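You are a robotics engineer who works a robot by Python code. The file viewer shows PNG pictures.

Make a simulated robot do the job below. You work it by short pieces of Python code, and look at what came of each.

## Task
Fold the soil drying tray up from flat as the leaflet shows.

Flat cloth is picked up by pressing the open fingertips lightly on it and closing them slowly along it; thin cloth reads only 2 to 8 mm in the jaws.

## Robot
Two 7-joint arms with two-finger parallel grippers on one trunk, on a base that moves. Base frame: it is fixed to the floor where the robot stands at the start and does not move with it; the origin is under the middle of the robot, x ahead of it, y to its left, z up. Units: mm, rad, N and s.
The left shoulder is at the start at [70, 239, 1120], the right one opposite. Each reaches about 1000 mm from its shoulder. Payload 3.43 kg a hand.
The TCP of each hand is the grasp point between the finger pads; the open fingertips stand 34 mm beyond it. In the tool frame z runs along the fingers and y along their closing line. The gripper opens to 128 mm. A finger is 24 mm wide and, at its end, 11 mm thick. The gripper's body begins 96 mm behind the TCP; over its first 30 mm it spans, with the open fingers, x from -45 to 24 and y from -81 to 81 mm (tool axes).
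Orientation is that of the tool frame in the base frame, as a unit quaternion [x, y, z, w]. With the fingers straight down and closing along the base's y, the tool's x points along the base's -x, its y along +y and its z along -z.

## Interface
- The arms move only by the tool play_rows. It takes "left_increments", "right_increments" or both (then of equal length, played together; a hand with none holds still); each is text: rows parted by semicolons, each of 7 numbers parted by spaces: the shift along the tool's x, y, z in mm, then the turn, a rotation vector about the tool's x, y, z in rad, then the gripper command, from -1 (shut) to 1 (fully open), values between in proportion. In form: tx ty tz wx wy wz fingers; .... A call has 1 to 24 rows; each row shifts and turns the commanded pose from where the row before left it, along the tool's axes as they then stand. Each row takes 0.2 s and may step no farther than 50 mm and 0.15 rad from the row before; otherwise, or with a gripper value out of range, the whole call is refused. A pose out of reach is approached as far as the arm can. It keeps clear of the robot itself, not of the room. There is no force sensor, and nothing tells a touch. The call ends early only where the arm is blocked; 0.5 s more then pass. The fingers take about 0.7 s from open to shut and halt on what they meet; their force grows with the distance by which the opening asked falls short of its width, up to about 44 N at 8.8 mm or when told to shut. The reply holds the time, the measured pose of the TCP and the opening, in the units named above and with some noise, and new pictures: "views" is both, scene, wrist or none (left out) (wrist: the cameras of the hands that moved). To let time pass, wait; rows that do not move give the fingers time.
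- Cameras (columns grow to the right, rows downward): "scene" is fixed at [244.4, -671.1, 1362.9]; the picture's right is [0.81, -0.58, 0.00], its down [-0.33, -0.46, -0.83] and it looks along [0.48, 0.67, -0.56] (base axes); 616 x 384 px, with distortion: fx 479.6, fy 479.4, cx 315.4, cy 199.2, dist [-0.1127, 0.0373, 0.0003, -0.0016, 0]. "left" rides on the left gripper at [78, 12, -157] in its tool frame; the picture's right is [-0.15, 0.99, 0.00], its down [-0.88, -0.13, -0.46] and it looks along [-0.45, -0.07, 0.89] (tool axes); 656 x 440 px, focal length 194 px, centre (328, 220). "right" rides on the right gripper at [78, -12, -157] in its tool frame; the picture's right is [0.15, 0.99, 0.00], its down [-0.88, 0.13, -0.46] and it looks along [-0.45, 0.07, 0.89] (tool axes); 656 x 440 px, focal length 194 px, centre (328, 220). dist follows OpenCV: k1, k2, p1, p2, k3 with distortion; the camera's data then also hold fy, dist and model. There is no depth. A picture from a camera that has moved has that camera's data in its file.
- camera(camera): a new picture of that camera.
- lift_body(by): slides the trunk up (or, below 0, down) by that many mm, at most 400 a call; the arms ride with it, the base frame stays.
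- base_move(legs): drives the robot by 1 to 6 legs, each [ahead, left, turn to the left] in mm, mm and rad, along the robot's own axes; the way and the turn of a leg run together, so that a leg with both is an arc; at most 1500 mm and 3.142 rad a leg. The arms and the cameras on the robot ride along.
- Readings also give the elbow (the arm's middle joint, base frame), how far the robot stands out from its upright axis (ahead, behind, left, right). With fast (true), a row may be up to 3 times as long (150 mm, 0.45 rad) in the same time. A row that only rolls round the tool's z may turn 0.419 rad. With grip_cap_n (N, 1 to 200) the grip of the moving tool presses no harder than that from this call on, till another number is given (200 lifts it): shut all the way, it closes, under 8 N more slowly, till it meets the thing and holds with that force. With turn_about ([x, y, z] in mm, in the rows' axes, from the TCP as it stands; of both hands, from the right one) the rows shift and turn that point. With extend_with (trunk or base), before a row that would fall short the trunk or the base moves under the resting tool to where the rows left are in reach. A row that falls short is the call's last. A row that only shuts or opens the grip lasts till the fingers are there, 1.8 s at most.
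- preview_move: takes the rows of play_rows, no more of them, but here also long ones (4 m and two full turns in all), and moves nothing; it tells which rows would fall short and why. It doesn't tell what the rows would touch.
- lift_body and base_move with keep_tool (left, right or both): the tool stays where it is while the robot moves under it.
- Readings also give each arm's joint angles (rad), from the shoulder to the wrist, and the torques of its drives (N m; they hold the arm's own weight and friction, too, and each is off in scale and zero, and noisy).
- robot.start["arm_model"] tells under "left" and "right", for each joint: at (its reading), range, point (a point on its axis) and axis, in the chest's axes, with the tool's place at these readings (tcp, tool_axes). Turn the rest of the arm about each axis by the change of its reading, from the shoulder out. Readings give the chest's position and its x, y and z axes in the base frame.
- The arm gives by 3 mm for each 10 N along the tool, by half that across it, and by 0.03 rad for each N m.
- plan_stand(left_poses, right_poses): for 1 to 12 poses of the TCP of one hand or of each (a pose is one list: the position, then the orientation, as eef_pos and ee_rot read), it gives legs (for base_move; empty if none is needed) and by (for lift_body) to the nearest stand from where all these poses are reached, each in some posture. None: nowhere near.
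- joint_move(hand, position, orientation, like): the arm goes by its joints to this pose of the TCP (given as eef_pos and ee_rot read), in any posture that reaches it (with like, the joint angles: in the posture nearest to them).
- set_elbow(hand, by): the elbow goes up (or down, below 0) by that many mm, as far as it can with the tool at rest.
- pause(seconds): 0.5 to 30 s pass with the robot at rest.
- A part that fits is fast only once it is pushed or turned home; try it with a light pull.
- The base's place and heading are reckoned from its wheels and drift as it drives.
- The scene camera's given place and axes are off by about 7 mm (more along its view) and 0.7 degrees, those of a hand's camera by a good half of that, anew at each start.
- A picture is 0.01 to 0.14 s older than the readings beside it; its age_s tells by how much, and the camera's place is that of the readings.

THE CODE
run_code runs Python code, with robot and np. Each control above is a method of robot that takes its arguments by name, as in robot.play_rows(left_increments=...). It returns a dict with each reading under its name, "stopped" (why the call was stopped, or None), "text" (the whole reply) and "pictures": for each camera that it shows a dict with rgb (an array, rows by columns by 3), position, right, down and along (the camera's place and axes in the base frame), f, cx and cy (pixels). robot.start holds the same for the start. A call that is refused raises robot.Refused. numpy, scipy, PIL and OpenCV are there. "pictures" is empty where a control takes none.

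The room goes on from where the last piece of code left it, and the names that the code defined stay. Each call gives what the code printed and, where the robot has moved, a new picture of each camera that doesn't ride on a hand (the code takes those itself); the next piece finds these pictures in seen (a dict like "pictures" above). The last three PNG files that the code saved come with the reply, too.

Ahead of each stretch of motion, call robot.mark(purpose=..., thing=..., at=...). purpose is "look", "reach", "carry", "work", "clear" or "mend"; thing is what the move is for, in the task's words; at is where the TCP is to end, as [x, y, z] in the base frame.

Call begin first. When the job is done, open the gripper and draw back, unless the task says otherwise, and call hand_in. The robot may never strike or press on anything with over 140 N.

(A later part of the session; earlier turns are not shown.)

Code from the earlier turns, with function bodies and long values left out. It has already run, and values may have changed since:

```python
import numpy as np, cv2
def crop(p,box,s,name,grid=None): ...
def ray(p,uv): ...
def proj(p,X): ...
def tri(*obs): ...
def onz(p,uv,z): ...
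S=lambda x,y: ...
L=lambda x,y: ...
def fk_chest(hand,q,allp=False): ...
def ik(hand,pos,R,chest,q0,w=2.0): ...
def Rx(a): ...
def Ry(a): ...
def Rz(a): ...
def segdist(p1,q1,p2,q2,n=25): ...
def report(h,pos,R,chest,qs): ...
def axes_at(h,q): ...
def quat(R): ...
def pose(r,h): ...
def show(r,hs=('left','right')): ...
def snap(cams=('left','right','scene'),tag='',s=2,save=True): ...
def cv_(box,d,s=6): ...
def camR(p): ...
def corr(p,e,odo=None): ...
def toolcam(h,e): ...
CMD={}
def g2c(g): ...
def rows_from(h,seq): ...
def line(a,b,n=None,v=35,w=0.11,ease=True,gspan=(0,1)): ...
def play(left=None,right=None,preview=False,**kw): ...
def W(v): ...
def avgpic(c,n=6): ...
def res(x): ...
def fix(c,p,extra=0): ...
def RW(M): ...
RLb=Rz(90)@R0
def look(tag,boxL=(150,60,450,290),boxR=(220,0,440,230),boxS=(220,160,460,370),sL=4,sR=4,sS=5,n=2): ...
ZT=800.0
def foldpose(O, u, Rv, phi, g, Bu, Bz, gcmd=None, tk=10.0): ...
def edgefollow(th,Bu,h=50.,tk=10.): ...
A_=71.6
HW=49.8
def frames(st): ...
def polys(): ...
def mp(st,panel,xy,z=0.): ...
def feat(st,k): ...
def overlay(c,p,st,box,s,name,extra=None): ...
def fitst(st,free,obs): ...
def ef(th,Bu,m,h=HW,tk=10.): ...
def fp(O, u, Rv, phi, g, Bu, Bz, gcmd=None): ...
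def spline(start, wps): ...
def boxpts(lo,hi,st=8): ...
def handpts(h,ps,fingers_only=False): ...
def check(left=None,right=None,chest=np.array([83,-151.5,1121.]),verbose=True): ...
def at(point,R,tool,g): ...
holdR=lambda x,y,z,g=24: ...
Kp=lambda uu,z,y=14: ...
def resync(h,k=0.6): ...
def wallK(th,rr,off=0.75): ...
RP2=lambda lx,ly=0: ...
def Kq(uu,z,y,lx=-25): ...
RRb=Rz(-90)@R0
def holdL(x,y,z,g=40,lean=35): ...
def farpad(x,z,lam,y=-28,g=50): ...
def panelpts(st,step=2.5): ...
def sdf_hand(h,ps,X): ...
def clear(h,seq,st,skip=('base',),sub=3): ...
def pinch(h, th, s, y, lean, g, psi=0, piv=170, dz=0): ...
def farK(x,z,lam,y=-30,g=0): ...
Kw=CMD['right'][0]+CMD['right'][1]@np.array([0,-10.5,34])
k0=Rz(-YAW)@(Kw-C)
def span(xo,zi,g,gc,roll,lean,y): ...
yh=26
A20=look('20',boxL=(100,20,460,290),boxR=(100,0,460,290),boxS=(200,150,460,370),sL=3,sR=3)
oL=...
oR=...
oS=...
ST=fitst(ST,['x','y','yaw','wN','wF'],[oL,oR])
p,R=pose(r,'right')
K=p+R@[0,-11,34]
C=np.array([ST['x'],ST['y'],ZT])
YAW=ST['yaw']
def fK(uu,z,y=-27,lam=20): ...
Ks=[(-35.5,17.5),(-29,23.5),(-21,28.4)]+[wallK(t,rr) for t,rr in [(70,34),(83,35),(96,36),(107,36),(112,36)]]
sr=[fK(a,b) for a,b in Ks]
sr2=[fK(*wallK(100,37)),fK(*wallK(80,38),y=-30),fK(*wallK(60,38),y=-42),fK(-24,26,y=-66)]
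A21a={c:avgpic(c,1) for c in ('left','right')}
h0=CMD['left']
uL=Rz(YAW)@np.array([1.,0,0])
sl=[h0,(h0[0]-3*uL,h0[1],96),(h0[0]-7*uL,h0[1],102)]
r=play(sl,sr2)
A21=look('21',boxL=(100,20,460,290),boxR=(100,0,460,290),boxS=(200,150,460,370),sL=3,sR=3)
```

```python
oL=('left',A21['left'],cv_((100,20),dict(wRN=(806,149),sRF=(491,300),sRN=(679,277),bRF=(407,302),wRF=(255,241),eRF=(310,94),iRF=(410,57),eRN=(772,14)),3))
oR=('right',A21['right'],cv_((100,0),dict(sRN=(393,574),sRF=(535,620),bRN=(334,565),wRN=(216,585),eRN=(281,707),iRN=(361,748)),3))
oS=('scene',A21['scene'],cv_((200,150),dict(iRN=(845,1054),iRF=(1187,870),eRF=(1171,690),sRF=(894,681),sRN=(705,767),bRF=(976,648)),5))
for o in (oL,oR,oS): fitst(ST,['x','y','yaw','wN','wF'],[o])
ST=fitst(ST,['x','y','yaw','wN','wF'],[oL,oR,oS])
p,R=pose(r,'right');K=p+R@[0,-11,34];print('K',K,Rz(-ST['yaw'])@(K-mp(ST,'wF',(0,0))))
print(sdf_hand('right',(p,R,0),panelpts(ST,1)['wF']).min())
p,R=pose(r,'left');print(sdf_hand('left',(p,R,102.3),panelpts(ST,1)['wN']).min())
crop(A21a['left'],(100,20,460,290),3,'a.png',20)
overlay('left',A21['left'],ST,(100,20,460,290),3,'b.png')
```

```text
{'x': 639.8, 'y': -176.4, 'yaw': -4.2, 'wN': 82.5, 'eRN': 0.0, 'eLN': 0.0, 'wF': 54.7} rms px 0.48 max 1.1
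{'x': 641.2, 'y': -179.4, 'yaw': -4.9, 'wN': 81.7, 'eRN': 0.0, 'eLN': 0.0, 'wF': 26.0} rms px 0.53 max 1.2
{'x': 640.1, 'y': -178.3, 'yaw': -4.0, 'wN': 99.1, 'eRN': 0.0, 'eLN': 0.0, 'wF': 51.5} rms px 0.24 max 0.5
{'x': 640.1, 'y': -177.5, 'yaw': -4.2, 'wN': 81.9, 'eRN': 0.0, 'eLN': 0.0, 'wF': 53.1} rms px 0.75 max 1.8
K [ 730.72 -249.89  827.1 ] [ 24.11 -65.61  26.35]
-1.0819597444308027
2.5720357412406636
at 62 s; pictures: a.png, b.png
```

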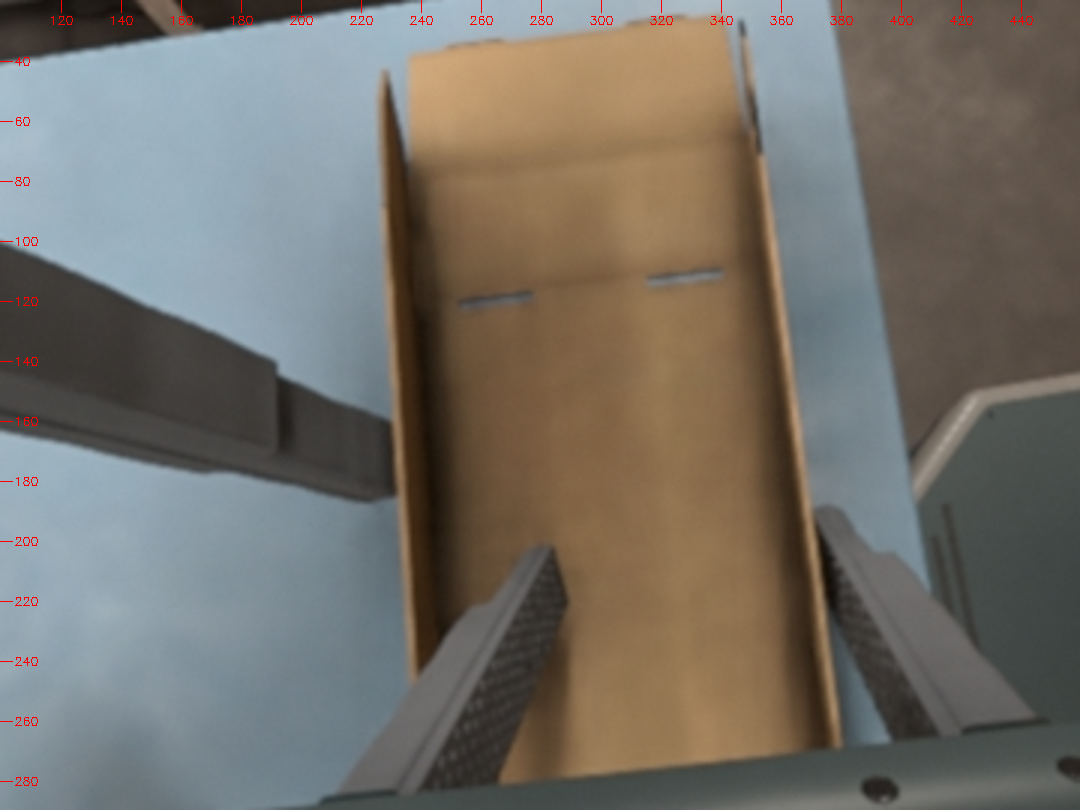

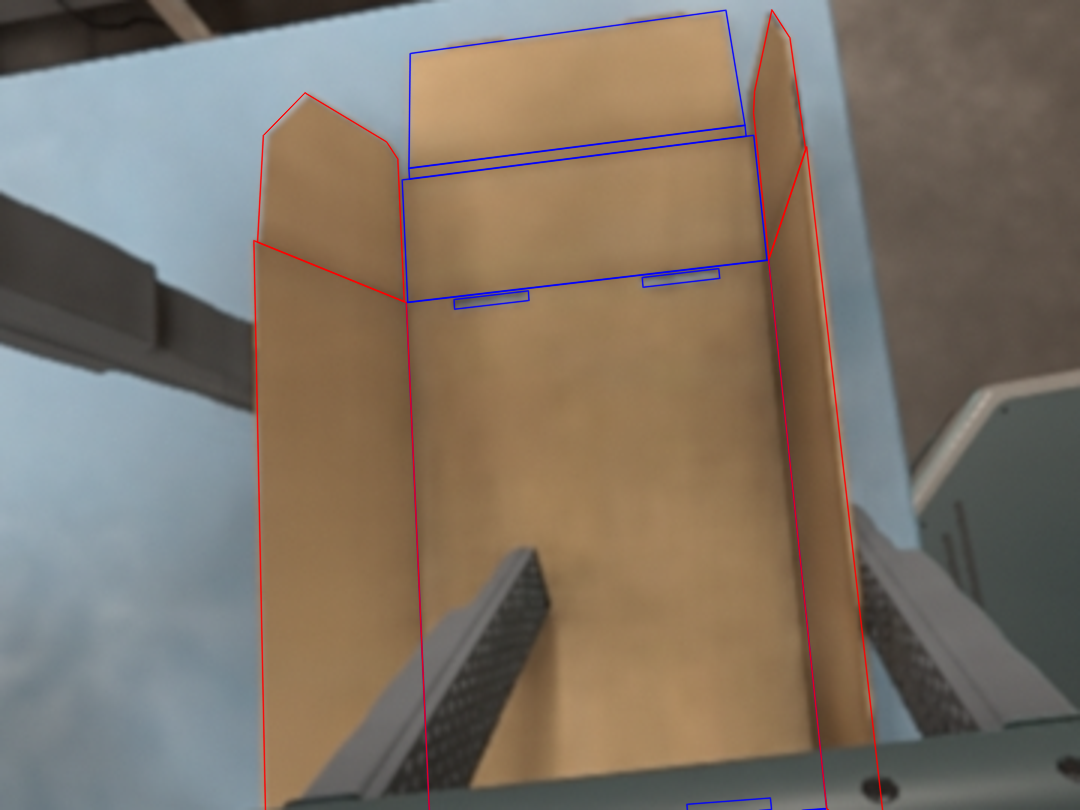

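```python
C=np.array([ST['x'],ST['y'],ZT]);YAW=ST['yaw']
p,R=pose(r,'left');print('outer pad',Rz(-YAW)@(p+R@[-12,51.1,34]-C),'inner heel',Rz(-YAW)@(p+R@[-12,-62.1,34]-C))
sl=[span(-85,7,102,102,2,32,26),span(-95,8,102,102,2,32,26),span(-100,3,102,102,2,32,26),span(-100,-5,102,102,2,32,26)]
sr=[fK(-24,26.5,y=-56),fK(-23.5,27,y=-42),fK(-22,28,y=-31),fK(-20,29.5,y=-27)]
sr+=[fK(*wallK(t,rr),lam=lam) for t,rr,lam in [(76,35,20),(92,36,20),(108,37,21),(122,37,22),(134,37,23),(144,37,24),(150,37,24)]]
check(sl,sr);clear('left',sl,ST)
robot.mark(purpose='work',thing='far long wall of the tray',at=[float(v) for v in sr[-1][0]])
r=play(sl,sr)
A22=look('22',boxL=(100,20,460,290),boxR=(100,0,460,290),boxS=(200,150,460,370),sL=3,sR=3)
```

```text
outer pad [-82.42  17.41   3.84] inner heel [30.66 21.42  0.58]
1 gap hands 83 | L [ 610. -141.  844.] zmin 7.0 step 11 0.044 | R [ 753. -242.  855.] zmin 19.1 step 9 0.012
2 gap hands 84 | L [ 600. -141.  845.] zmin 8.0 step 10 0.0 | R [ 753. -228.  855.] zmin 19.6 step 14 0.0
3 gap hands 83 | L [ 595. -140.  840.] zmin 3.0 step 7 0.0 | R [ 753. -217.  856.] zmin 20.6 step 11 0.0
4 gap hands 83 | L [ 595. -140.  832.] zmin -5.0 step 8 0.0 | R [ 751. -213.  858.] zmin 22.1 step 5 0.0
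5 gap hands 73 | L [ 595. -140.  832.] zmin -5.0 step 0 0.0 | R [ 740. -212.  863.] zmin 27.2 step 12 0.0
6 gap hands 65 | L [ 595. -140.  832.] zmin -5.0 step 0 0.0 | R [ 730. -211.  865.] zmin 29.4 step 10 0.0
7 gap hands 57 | L [ 595. -140.  832.] zmin -5.0 step 0 0.0 | R [ 721. -210.  864.] zmin 28.5 step 10 0.017
8 gap hands 49 | L [ 595. -140.  832.] zmin -5.0 step 0 0.0 | R [ 713. -210.  860.] zmin 24.5 step 9 0.017
9 gap hands 43 | L [ 595. -140.  832.] zmin -5.0 step 0 0.0 | R [ 707. -209.  855.] zmin 19.5 step 8 0.017
10 gap hands 38 | L [ 595. -140.  832.] zmin -5.0 step 0 0.0 | R [ 703. -209.  850.] zmin 14.4 step 6 0.017
11 gap hands 36 | L [ 595. -140.  832.] zmin -5.0 step 0 0.0 | R [ 701. -209.  847.] zmin 11.2 step 4 0.0
left 1:5wN 2:8wN 3:17wN 4:20wN
left t 64.5 pos [ 597.  -140.9  837.8] err [ 2.13 -0.69  5.47] rot err deg [-0.32 -1.15  0.08] gap 101.4 / 102 
   q [1.539, 0.599, -1.77, 1.995, -1.504, 0.845, -0.312] tau [19.27, -3.55, 7.06, -1.95, -0.23, 0.3, 0.35]
right t 64.5 pos [ 701.3 -209.4  850.3] err [ 0.02 -0.38  3.61] rot err deg [-0.03 -0.49  0.22] gap 0.0 / 0 
   q [1.637, 0.241, -1.866, 1.208, -1.065, 1.564, -0.606] tau [22.4, -1.59, 6.28, 0.39, 0.68, -0.39, 0.09]
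at 65 s; pictures: scene, L_22.png, R_22.png, S_22.png
```

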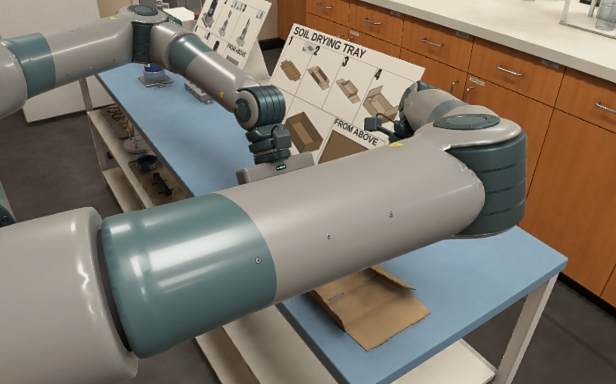

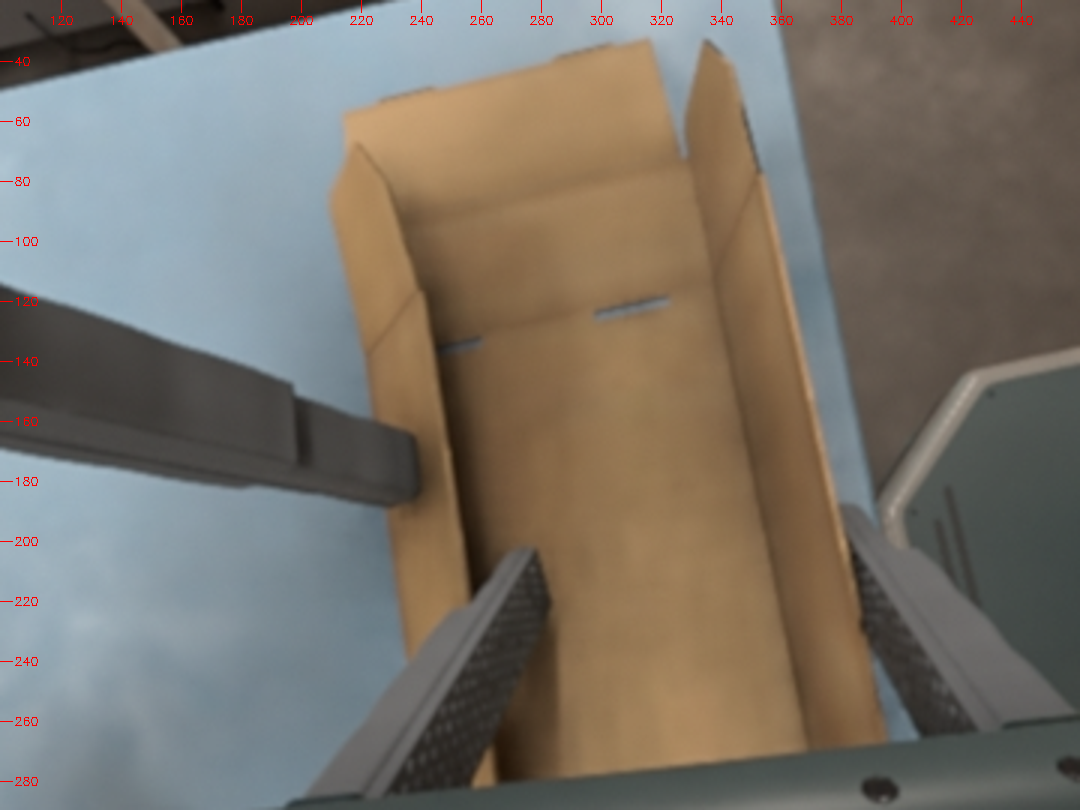

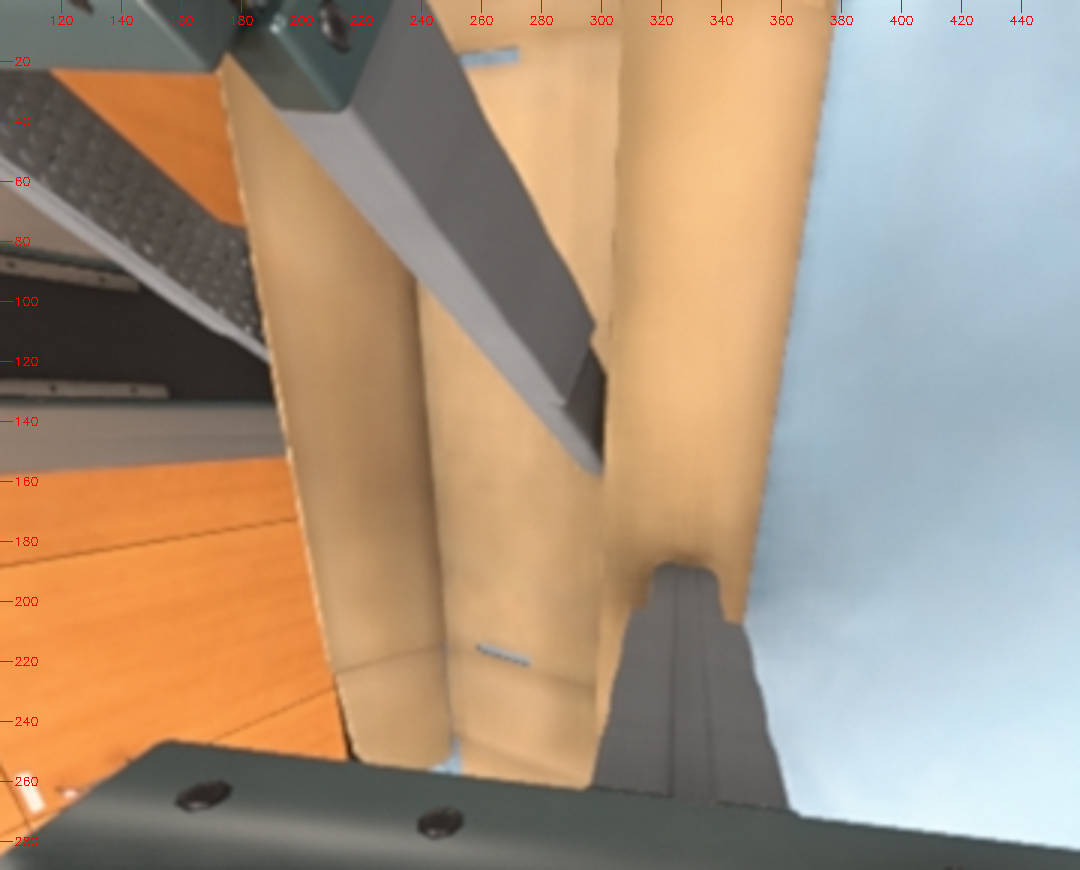

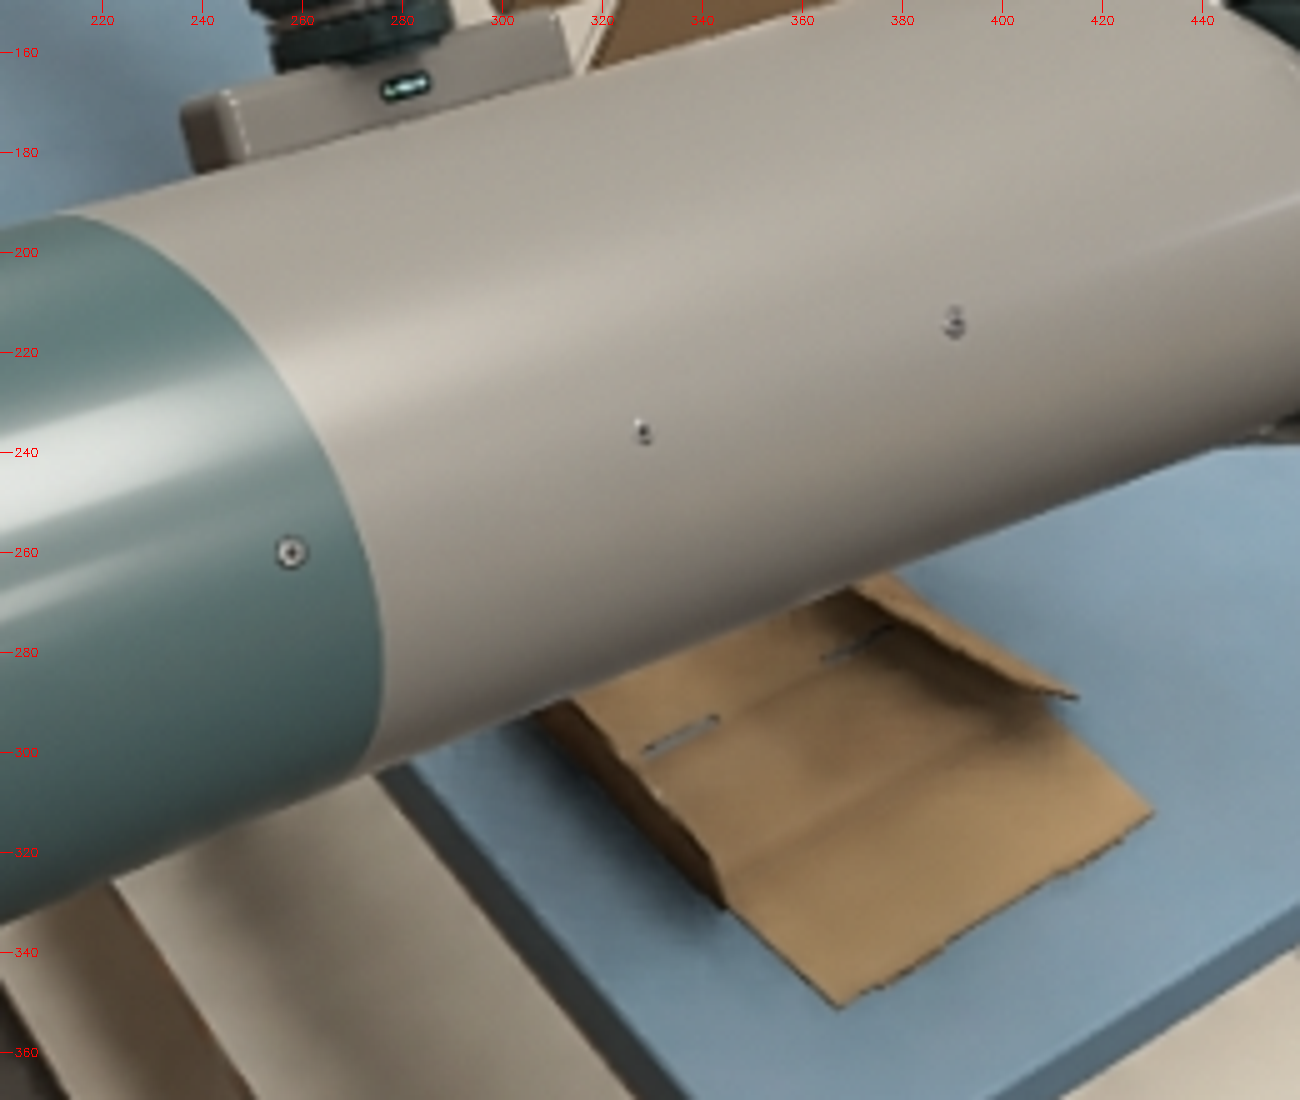

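```python
oL=('left',A22['left'],cv_((100,20),dict(wRN=(762,173),sRN=(632,308),wRF=(424,292),eRF=(357,144),iRF=(343,114),iRN=(650,38),eRN=(706,39)),3))
oR=('right',A22['right'],cv_((100,0),dict(sRN=(504,655),bRN=(445,643),wRN=(333,673)),3))
oS=('scene',A22['scene'],cv_((200,150),dict(iRN=(840,1008),iRF=(1156,813),sRF=(857,644),sRN=(681,736)),5))
for o in (oL,oS): fitst(ST,['x','y','yaw','wN','wF'],[o])
ST=fitst(ST,['x','y','yaw','wN','wF'],[oL,oR,oS])
p,R=pose(r,'right');K=p+R@[0,-11,34];print('K',K,Rz(-ST['yaw'])@(K-mp(ST,'wF',(0,0))))
PP=panelpts(ST,1);print(sdf_hand('right',(p,R,0),PP['wF']).min())
p,R=pose(r,'left');print(sdf_hand('left',(p,R,101.4),PP['wN']).min(),sdf_hand('left',(p,R,101.4),PP['wF']).min())
overlay('left',A22['left'],ST,(100,20,460,290),3,'b.png')
```

```text
{'x': 636.4, 'y': -160.1, 'yaw': -0.4, 'wN': 74.3, 'eRN': 0.0, 'eLN': 0.0, 'wF': 141.4} rms px 1.61 max 4.1
{'x': 635.7, 'y': -160.5, 'yaw': -0.3, 'wN': 81.9, 'eRN': 0.0, 'eLN': 0.0, 'wF': 53.1} rms px 0.11 max 0.2
{'x': 636.1, 'y': -159.9, 'yaw': -0.4, 'wN': 74.3, 'eRN': 0.0, 'eLN': 0.0, 'wF': 141.0} rms px 1.2 max 4.2
K [ 677.71 -207.76  823.51] [-29.64 -47.6   22.76]
-1.0512725030506687
3.214184492575434 3.888164338987751
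at 65 s; pictures: b.png
```

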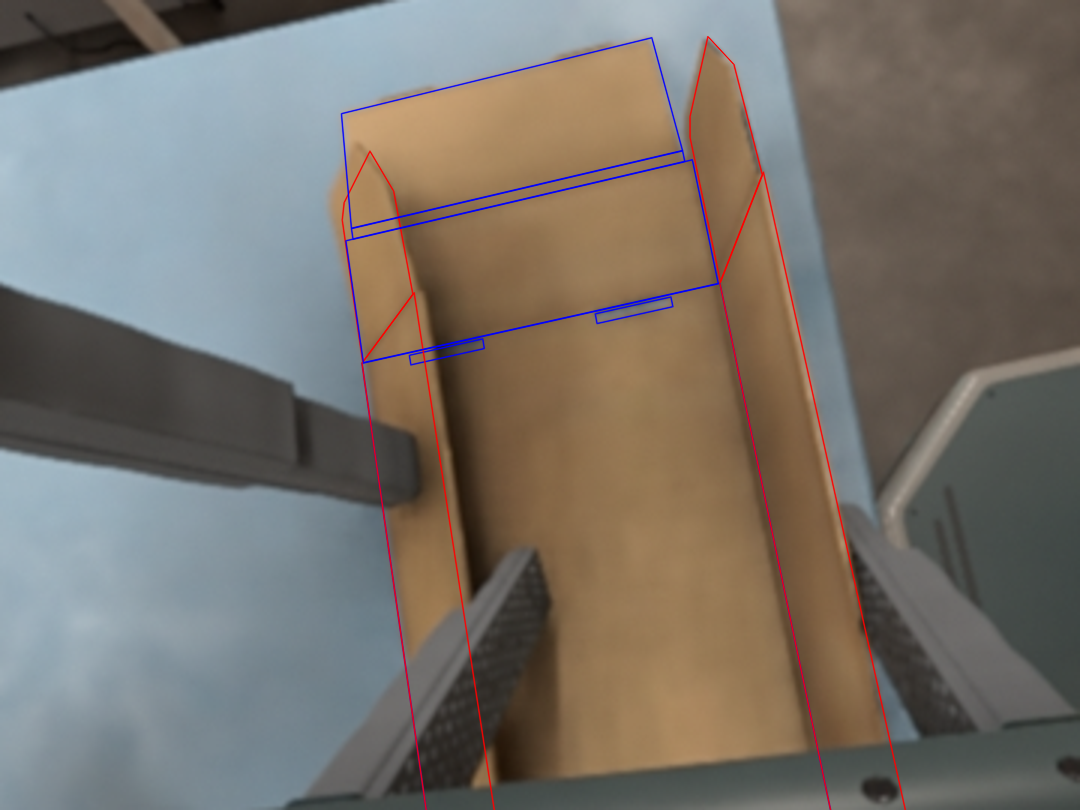

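```python
C=np.array([ST['x'],ST['y'],ZT]);YAW=ST['yaw']
robot.pause(seconds=1.5)
y0=-47.6
sr=[fK(*wallK(t,rr),y=y,lam=lam) for t,rr,lam,y in [(135,37,23,y0),(115,37.5,22,y0),(92,38,21,y0),(70,39,20,y0),(52,41,20,y0-4)]]+[fK(-30,24,y=-72),fK(-30,21,y=-100)]
robot.mark(purpose='reach',thing='far right ear of the tray',at=[float(v) for v in sr[-1][0]])
r=play(None,sr)
A23=look('23',boxL=(100,20,460,290),boxR=(100,0,460,290),boxS=(200,150,460,370),sL=3,sR=3)
```

```text
right t 68.7 pos [ 759.  -260.7  849.7] err [0.52 0.02 0.34] rot err deg [ 0.01 -0.21 -0.02] gap 0.0 / 0 
   q [1.627, 0.248, -1.864, 1.031, -1.141, 1.613, -0.831] tau [26.94, 0.25, 6.34, -1.29, 0.13, 0.44, 0.05]
at 69 s; pictures: scene, L_23.png, R_23.png, S_23.png
```

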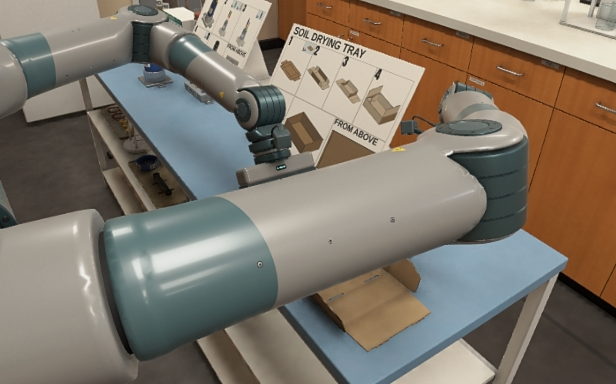

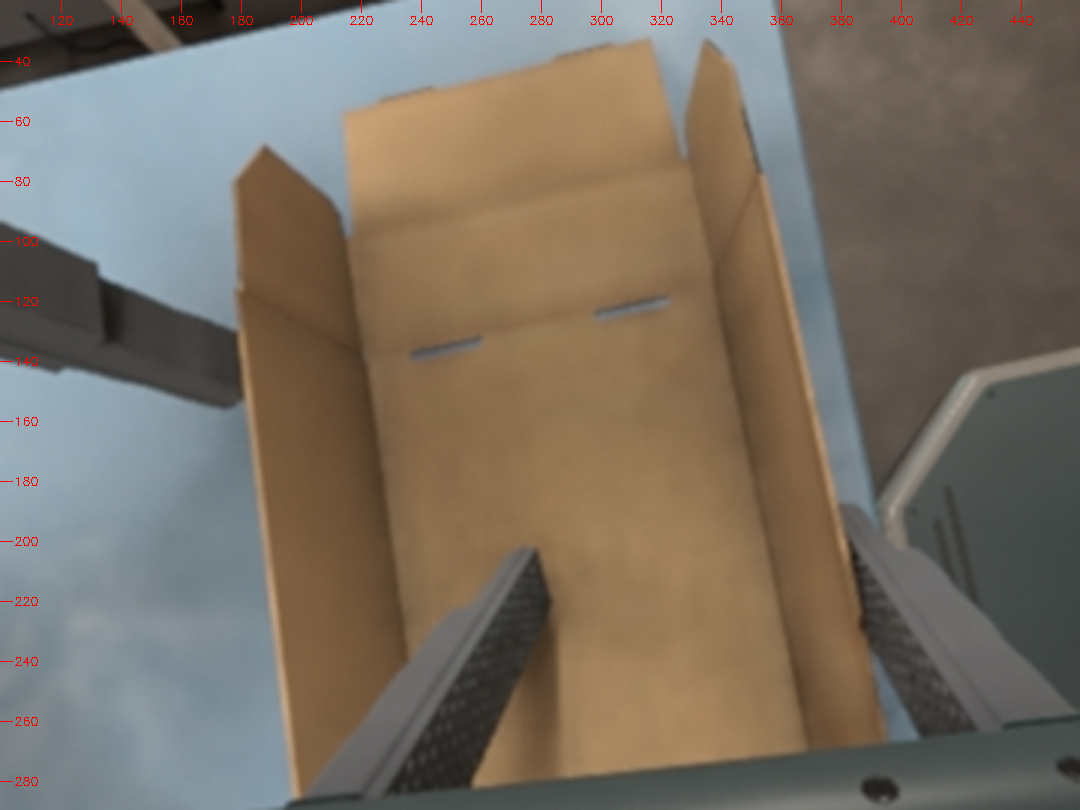

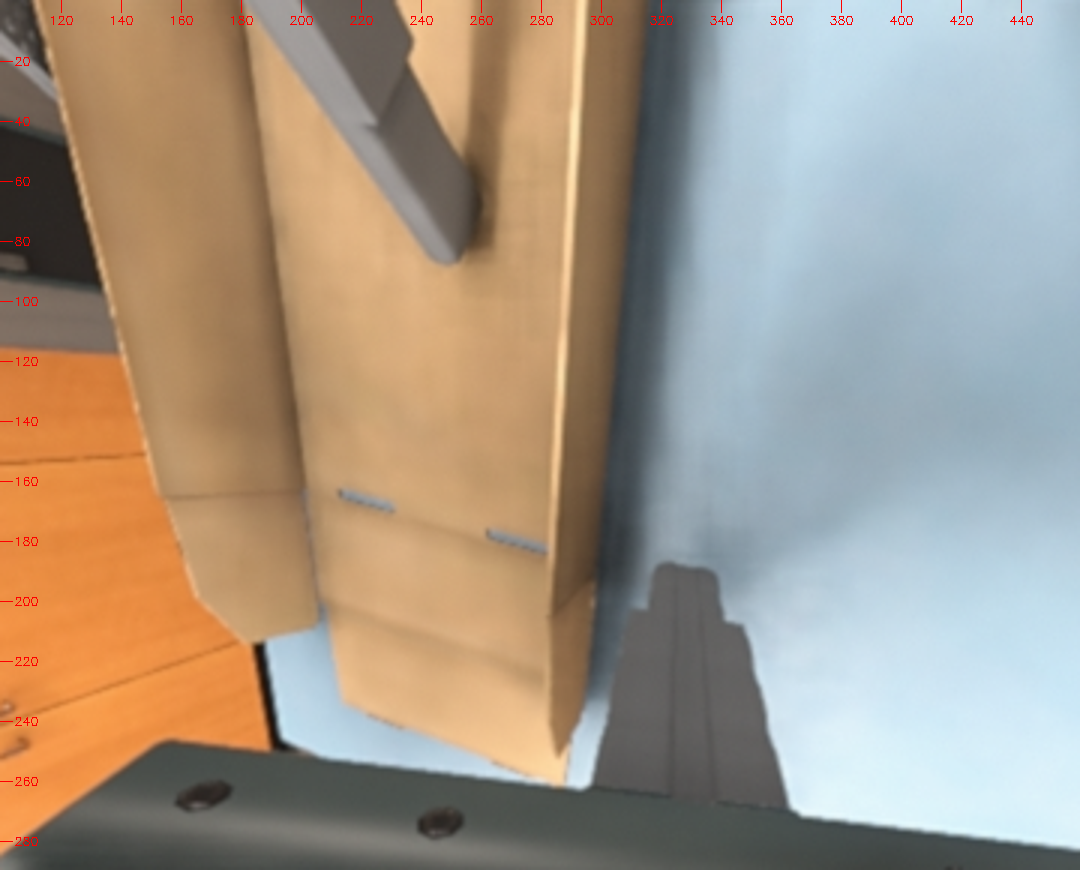

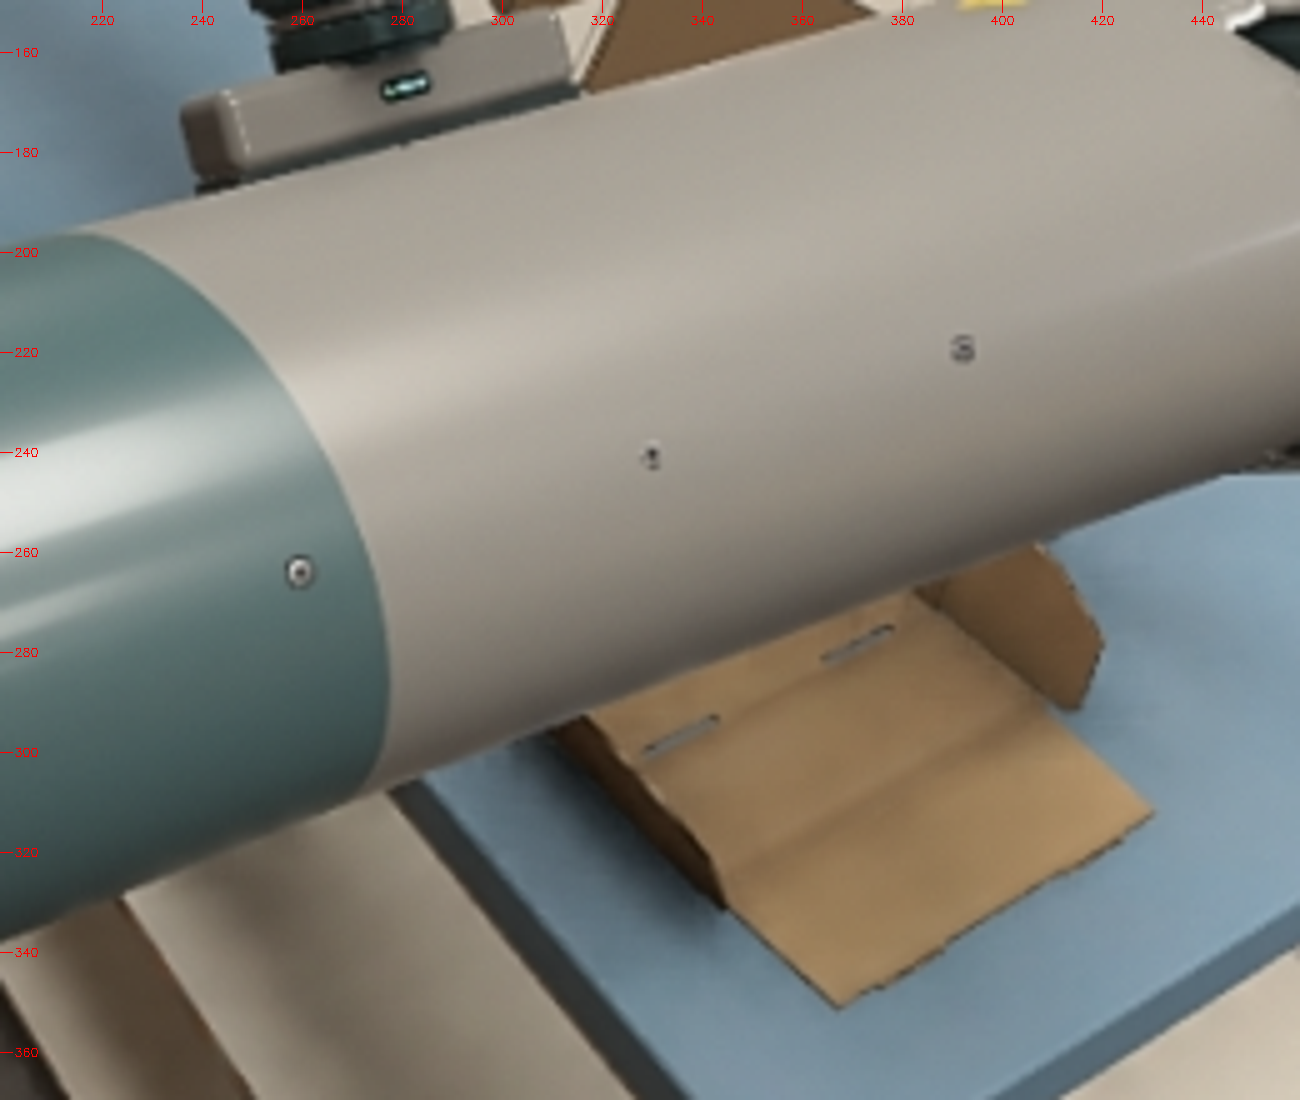

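```python
oL=('left',A23['left'],cv_((100,20),dict(wRN=(762,173),sRN=(632,308),sRF=(446,349),wRF=(239,290),eRF=(264,145),cRF=(234,184),iRF=(343,114),iRN=(650,38),eRN=(706,39)),3))
oR=('right',A23['right'],cv_((100,0),dict(sRN=(366,500),bRN=(303,490),wRN=(160,497),eRN=(245,644),iRN=(341,701),wRF=(552,613),eRF=(560,756)),3))
oS=('scene',A23['scene'],cv_((200,150),dict(iRN=(840,1008),iRF=(1156,813),sRF=(857,644),sRN=(681,736),eRF=(1105,645)),5))
ST=fitst(ST,['x','y','yaw','wN','wF','eRF','eRN'],[oL,oR,oS])
overlay('left',A23['left'],ST,(100,20,460,290),3,'a.png');overlay('right',A23['right'],ST,(100,0,460,290),3,'b.png')
```

```text
{'x': 636.1, 'y': -158.9, 'yaw': -0.5, 'wN': 74.7, 'eRN': 0.4, 'eLN': 0.0, 'wF': 79.3, 'eRF': -0.2} rms px 0.91 max 2.3
at 69 s; pictures: a.png, b.png
```

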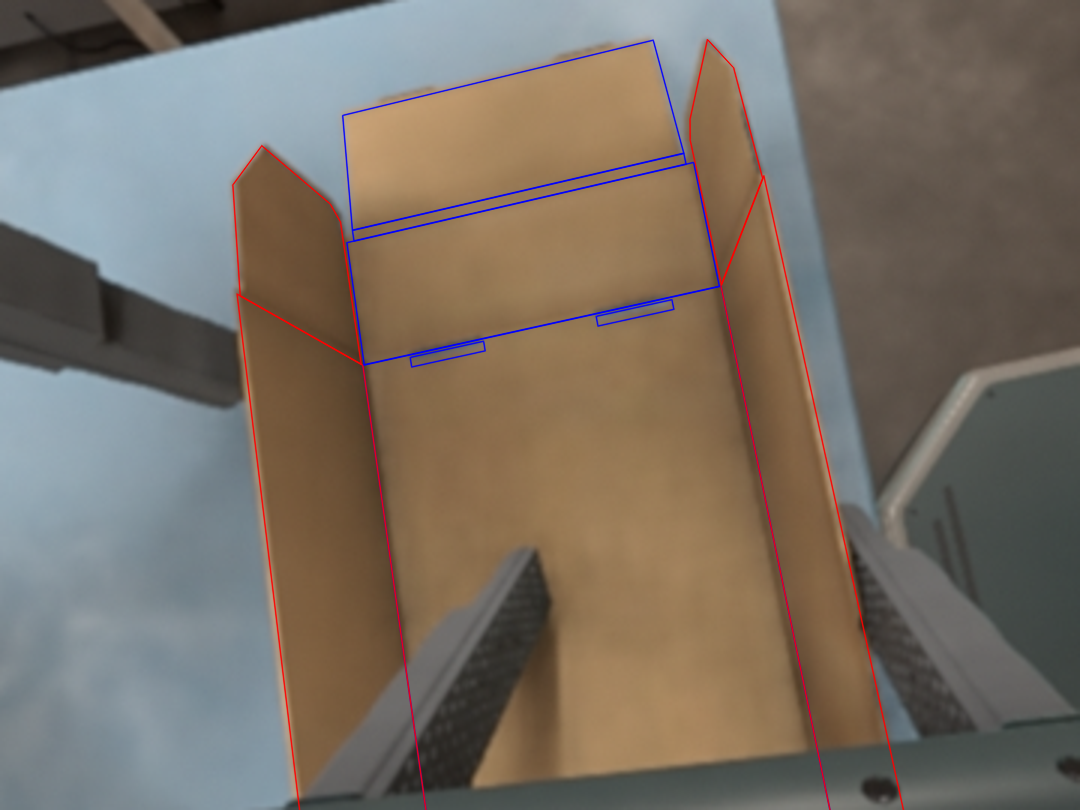

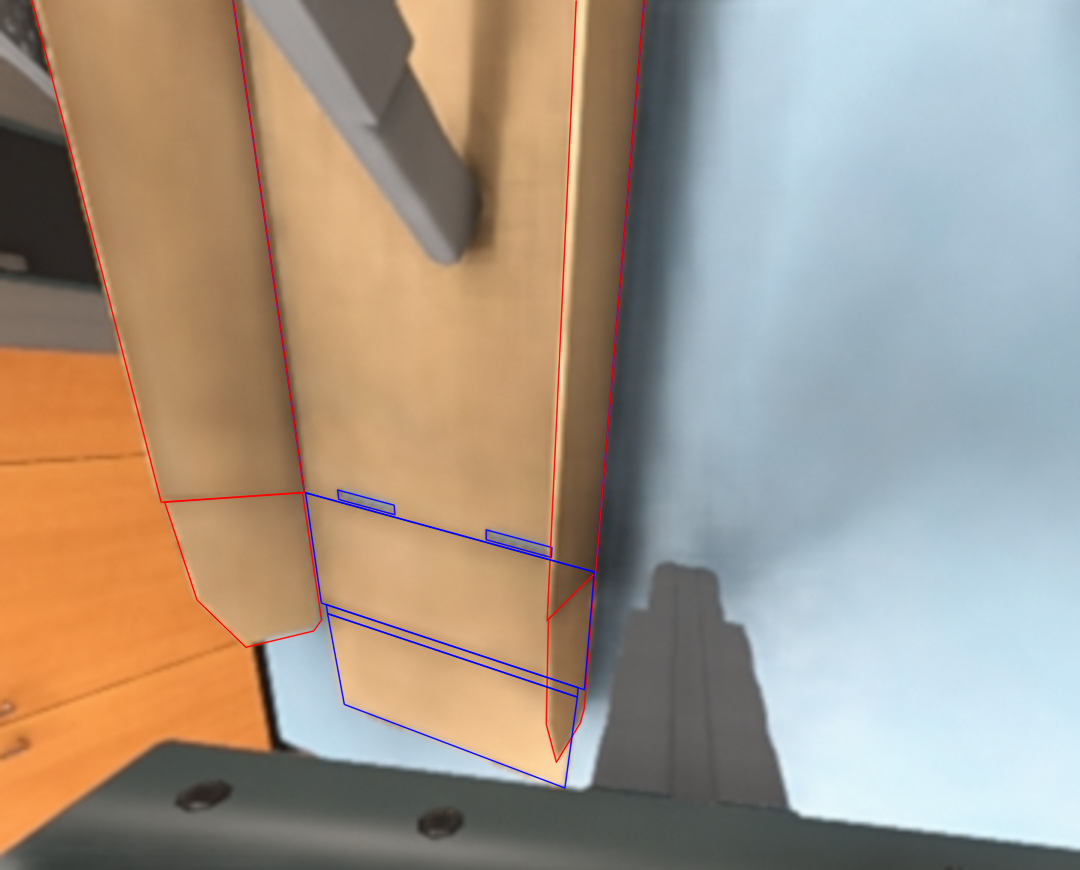

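```python
C=np.array([ST['x'],ST['y'],ZT]);YAW=ST['yaw']
FPTS=np.vstack([boxpts((-12,-10.8,-2),(12,10.8,34),2),boxpts((-12,-17,-30),(12,17,-2),3)])
def earpose(h,st,key,e,R,rho=42,s=20,off=0.8):
    # shut fingers of orientation R touching the outer face of ear `key` folded by e
    s2=dict(st);s2['e'+key]=e;T=frames(s2)['e'+key];sx=-1 if key[1]=='N' else 1;sy=-1 if key[0]=='R' else 1
    up=T[:3,0]*sx;d=T[:3,1]*sy;m=T[:3,2];o=T[:3,3]
    p=o+s*up+rho*d-R@np.array([0,0,34.])
    X=FPTS@R.T+p-o;k=(X@up<47)&(X@d<66)&(X@d>0)
    return (p-m*((X[k]@m).max()+off),R,0)
RE=lambda lx,ly:RW(Ry(lx)@Rx(ly)@RRb)
Rrf=RE(11,14)
a0=earpose('right',ST,'RF',0,Rrf,off=6)
sr=line(CMD['right'],a0,n=3)+[earpose('right',ST,'RF',e,Rrf) for e in (15,38,62,86,108,128,143,150)]
check(None,sr);clear('right',sr,ST,skip=('eRF',))
play(None,sr,preview=True)
```

```text
1 gap hands 119 | L [ 595. -140.  832.] zmin -5.0 step 0 0.0 | R [ 750. -278.  849.] zmin 12.9 step 19 0.097
2 gap hands 127 | L [ 595. -140.  832.] zmin -5.0 step 0 0.0 | R [ 741. -296.  850.] zmin 12.5 step 19 0.097
3 gap hands 136 | L [ 595. -140.  832.] zmin -5.0 step 0 0.0 | R [ 733. -313.  850.] zmin 12.3 step 19 0.097
4 gap hands 133 | L [ 595. -140.  832.] zmin -5.0 step 0 0.0 | R [ 719. -315.  852.] zmin 14.9 step 14 0.0
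5 gap hands 122 | L [ 595. -140.  832.] zmin -5.0 step 0 0.0 | R [ 704. -314.  855.] zmin 17.8 step 16 0.0
6 gap hands 104 | L [ 595. -140.  832.] zmin -5.0 step 0 0.0 | R [ 688. -305.  858.] zmin 20.9 step 19 0.0
7 gap hands 84 | L [ 595. -140.  832.] zmin -5.0 step 0 0.0 | R [ 676. -287.  860.] zmin 23.0 step 21 0.0
8 gap hands 73 | L [ 595. -140.  832.] zmin -5.0 step 0 0.0 | R [ 673. -272.  861.] zmin 23.7 step 15 0.0
9 gap hands 67 | L [ 595. -140.  832.] zmin -5.0 step 0 0.0 | R [ 674. -258.  861.] zmin 23.5 step 14 0.0
10 gap hands 60 | L [ 595. -140.  832.] zmin -5.0 step 0 0.0 | R [ 679. -247.  860.] zmin 22.6 step 12 0.0
11 gap hands 56 | L [ 595. -140.  832.] zmin -5.0 step 0 0.0 | R [ 683. -242.  859.] zmin 21.9 step 6 0.0
right 1:19wF 2:18wF 3:18oR 4:17oR 5:17oR 6:18bR 7:21oR 8:23oR 9:23oR 10:21wF 11:18wF
every row is in reach
at 69 s; pictures: scene
```

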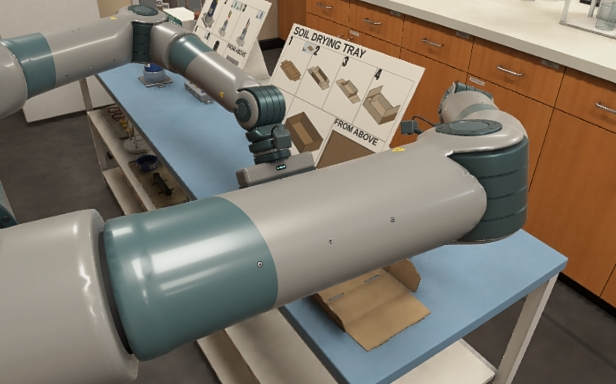

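```python
robot.mark(purpose='work',thing='far right ear of the tray',at=[float(v) for v in sr[-1][0]])
r=play(None,sr+[sr[-1]]*6)
A24a={c:avgpic(c,1) for c in ('left','right')}
sr=[earpose('right',ST,'RF',e,Rrf) for e in (135,110,85,62)]+[at(W([30,-160,27]),RE(6,16),(0,0,34),0)]
robot.mark(purpose='reach',thing='near right ear of the tray',at=[float(v) for v in sr[-1][0]])
r=play(None,sr)
A24=look('24',boxL=(100,20,460,290),boxR=(100,0,460,290),boxS=(200,150,460,370),sL=3,sR=3)
crop(A24a['left'],(100,20,460,290),3,'S_24.png',20)
```

```text
right t 72.6 pos [ 683.6 -242.   857.2] err [ 0.8   0.19 -2.03] rot err deg [ 0.15  0.02 -0.06] gap 0.0 / 0 
   q [1.676, 0.522, -1.815, 1.611, -1.192, 1.253, -0.543] tau [24.04, -0.02, 8.31, -0.67, 0.17, -0.32, 0.13]
right t 74.2 pos [ 667.3 -325.7  860.4] err [-0.84  2.89  0.9 ] rot err deg [0.03 0.02 0.18] gap 0.0 / 0 
   q [1.681, 0.744, -1.812, 1.772, -1.279, 1.213, -0.602] tau [21.99, -0.76, 8.58, -0.58, 0.25, -0.24, 0.09]
at 74 s; pictures: scene, L_24.png, R_24.png, S_24.png
```

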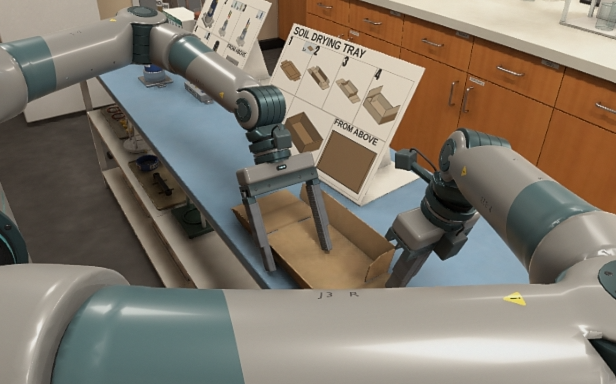

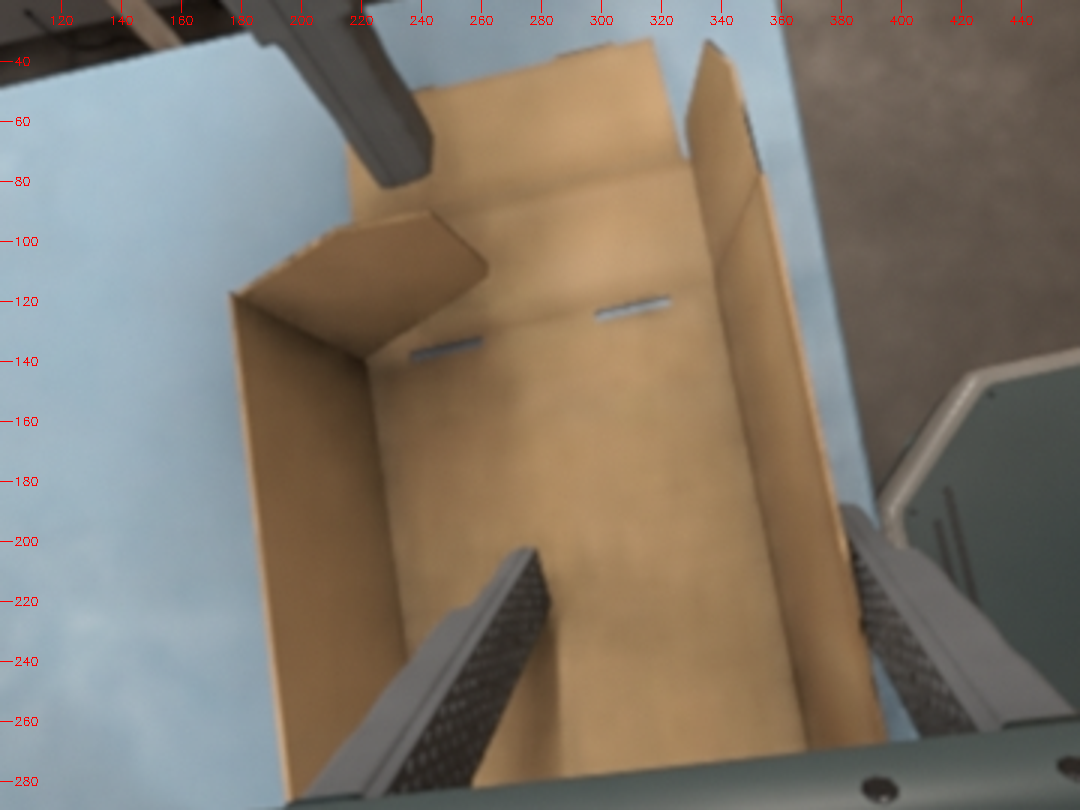

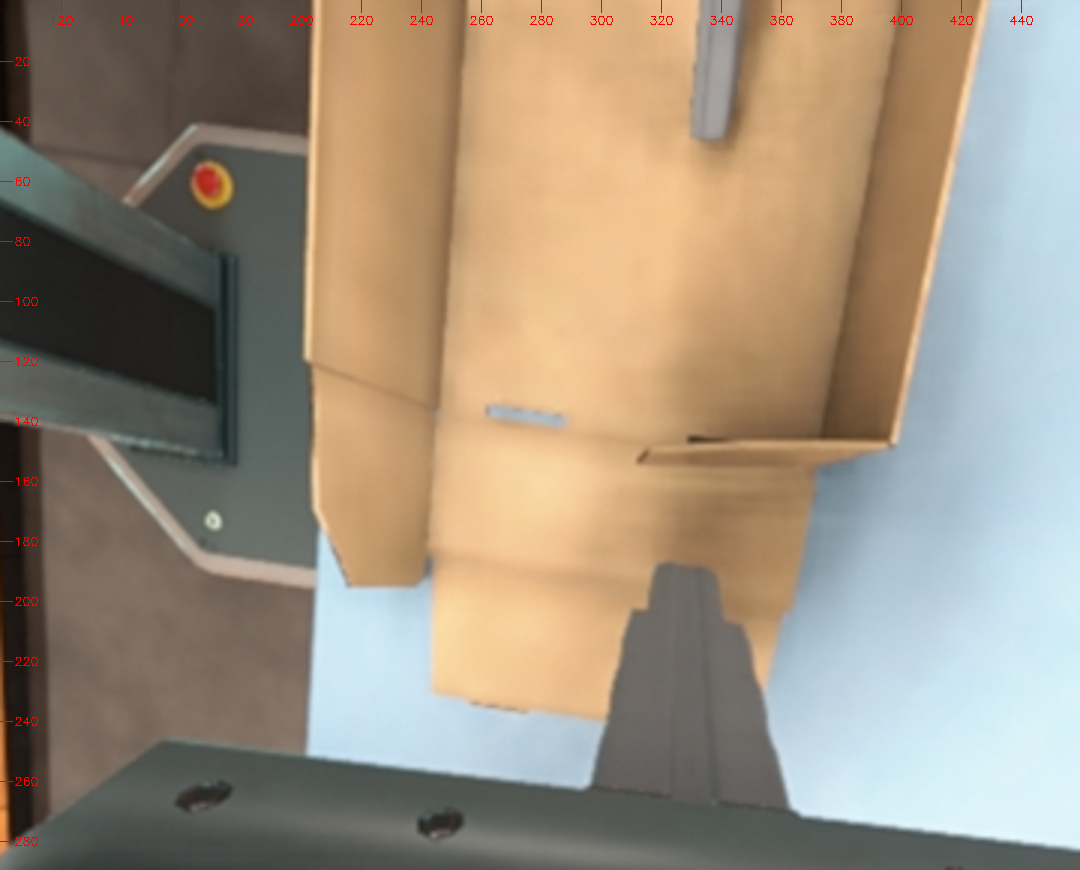

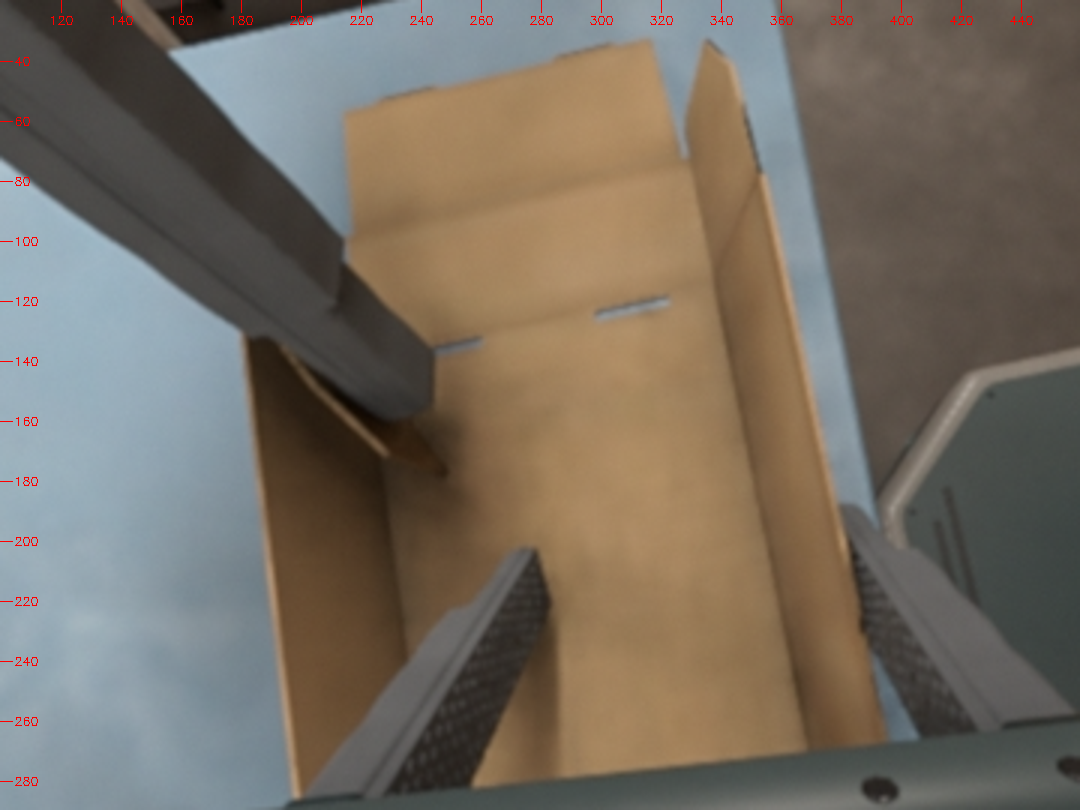

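```python
oL=('left',A24['left'],cv_((100,20),dict(wRN=(762,173),sRN=(632,308),sRF=(446,349),wRF=(233,293),eRF=(430,212),dRF=(489,263),iRN=(652,38),eRN=(708,39)),3))
oR=('right',A24['right'],cv_((100,0),dict(sRN=(526,416),bRN=(437,409),wRN=(306,360),eRN=(348,585),iRN=(433,694),wRF=(893,444),eRF=(648,448)),3))
ST=fitst(ST,['x','y','yaw','wN','wF','eRF','eRN'],[oL,oR])
resync('right',0.5)
Rrn=RE(-13,26)
a0=earpose('right',ST,'RN',0,Rrn,off=6)
sr=spline(CMD['right'],[(3,at(W([-40,-188,24]),RE(-4,21),(0,0,34),0)),(5,at(W([-92,-184,21]),RE(-10,25),(0,0,34),0)),(7,a0)])+[earpose('right',ST,'RN',e,Rrn) for e in (15,38,62,86,108,128,143,150)]
check(None,sr);clear('right',sr,ST,skip=())
```

```text
{'x': 637.1, 'y': -159.4, 'yaw': -0.4, 'wN': 73.0, 'eRN': -0.5, 'eLN': 0.0, 'wF': 77.3, 'eRF': 80.1} rms px 1.22 max 2.6
1 gap hands 117 | L [ 595. -140.  832.] zmin -5.0 step 0 0.0 | R [ 648. -338.  859.] zmin 22.3 step 22 0.051
2 gap hands 136 | L [ 595. -140.  832.] zmin -5.0 step 0 0.0 | R [ 621. -352.  857.] zmin 21.3 step 31 0.073
3 gap hands 149 | L [ 595. -140.  832.] zmin -5.0 step 0 0.0 | R [ 592. -359.  856.] zmin 18.9 step 29 0.072
4 gap hands 159 | L [ 595. -140.  832.] zmin -5.0 step 0 0.0 | R [ 559. -358.  854.] zmin 16.7 step 33 0.07
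5 gap hands 167 | L [ 595. -140.  832.] zmin -5.0 step 0 0.0 | R [ 537. -356.  851.] zmin 14.1 step 22 0.056
6 gap hands 149 | L [ 595. -140.  832.] zmin -5.0 step 0 0.0 | R [ 535. -338.  847.] zmin 10.0 step 19 0.035
7 gap hands 129 | L [ 595. -140.  832.] zmin -5.0 step 0 0.0 | R [ 534. -319.  844.] zmin 6.8 step 20 0.02
8 gap hands 131 | L [ 595. -140.  832.] zmin -5.0 step 0 0.0 | R [ 549. -321.  849.] zmin 11.4 step 16 0.0
9 gap hands 131 | L [ 595. -140.  832.] zmin -5.0 step 0 0.0 | R [ 564. -320.  853.] zmin 16.1 step 16 0.0
10 gap hands 120 | L [ 595. -140.  832.] zmin -5.0 step 0 0.0 | R [ 580. -310.  858.] zmin 21.0 step 19 0.0
11 gap hands 102 | L [ 595. -140.  832.] zmin -5.0 step 0 0.0 | R [ 591. -292.  862.] zmin 24.3 step 21 0.0
12 gap hands 88 | L [ 595. -140.  832.] zmin -5.0 step 0 0.0 | R [ 594. -278.  863.] zmin 25.2 step 15 0.0
13 gap hands 75 | L [ 595. -140.  832.] zmin -5.0 step 0 0.0 | R [ 593. -264.  862.] zmin 24.8 step 14 0.0
14 gap hands 64 | L [ 595. -140.  832.] zmin -5.0 step 0 0.0 | R [ 588. -253.  861.] zmin 23.3 step 12 0.0
15 gap hands 60 | L [ 595. -140.  832.] zmin -5.0 step 0 0.0 | R [ 585. -248.  860.] zmin 22.2 step 6 0.0
right 1:22iR 2:21iR 3:18iR 4:6eRN 5:5eRN 6:3eRN 7:5eRN 8:-5eRN 9:-4eRN 10:8eRN 11:21eRN 12:24oR 13:24base 14:23base 15:19wN
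at 74 s; pictures: none, as the robot has not moved
```

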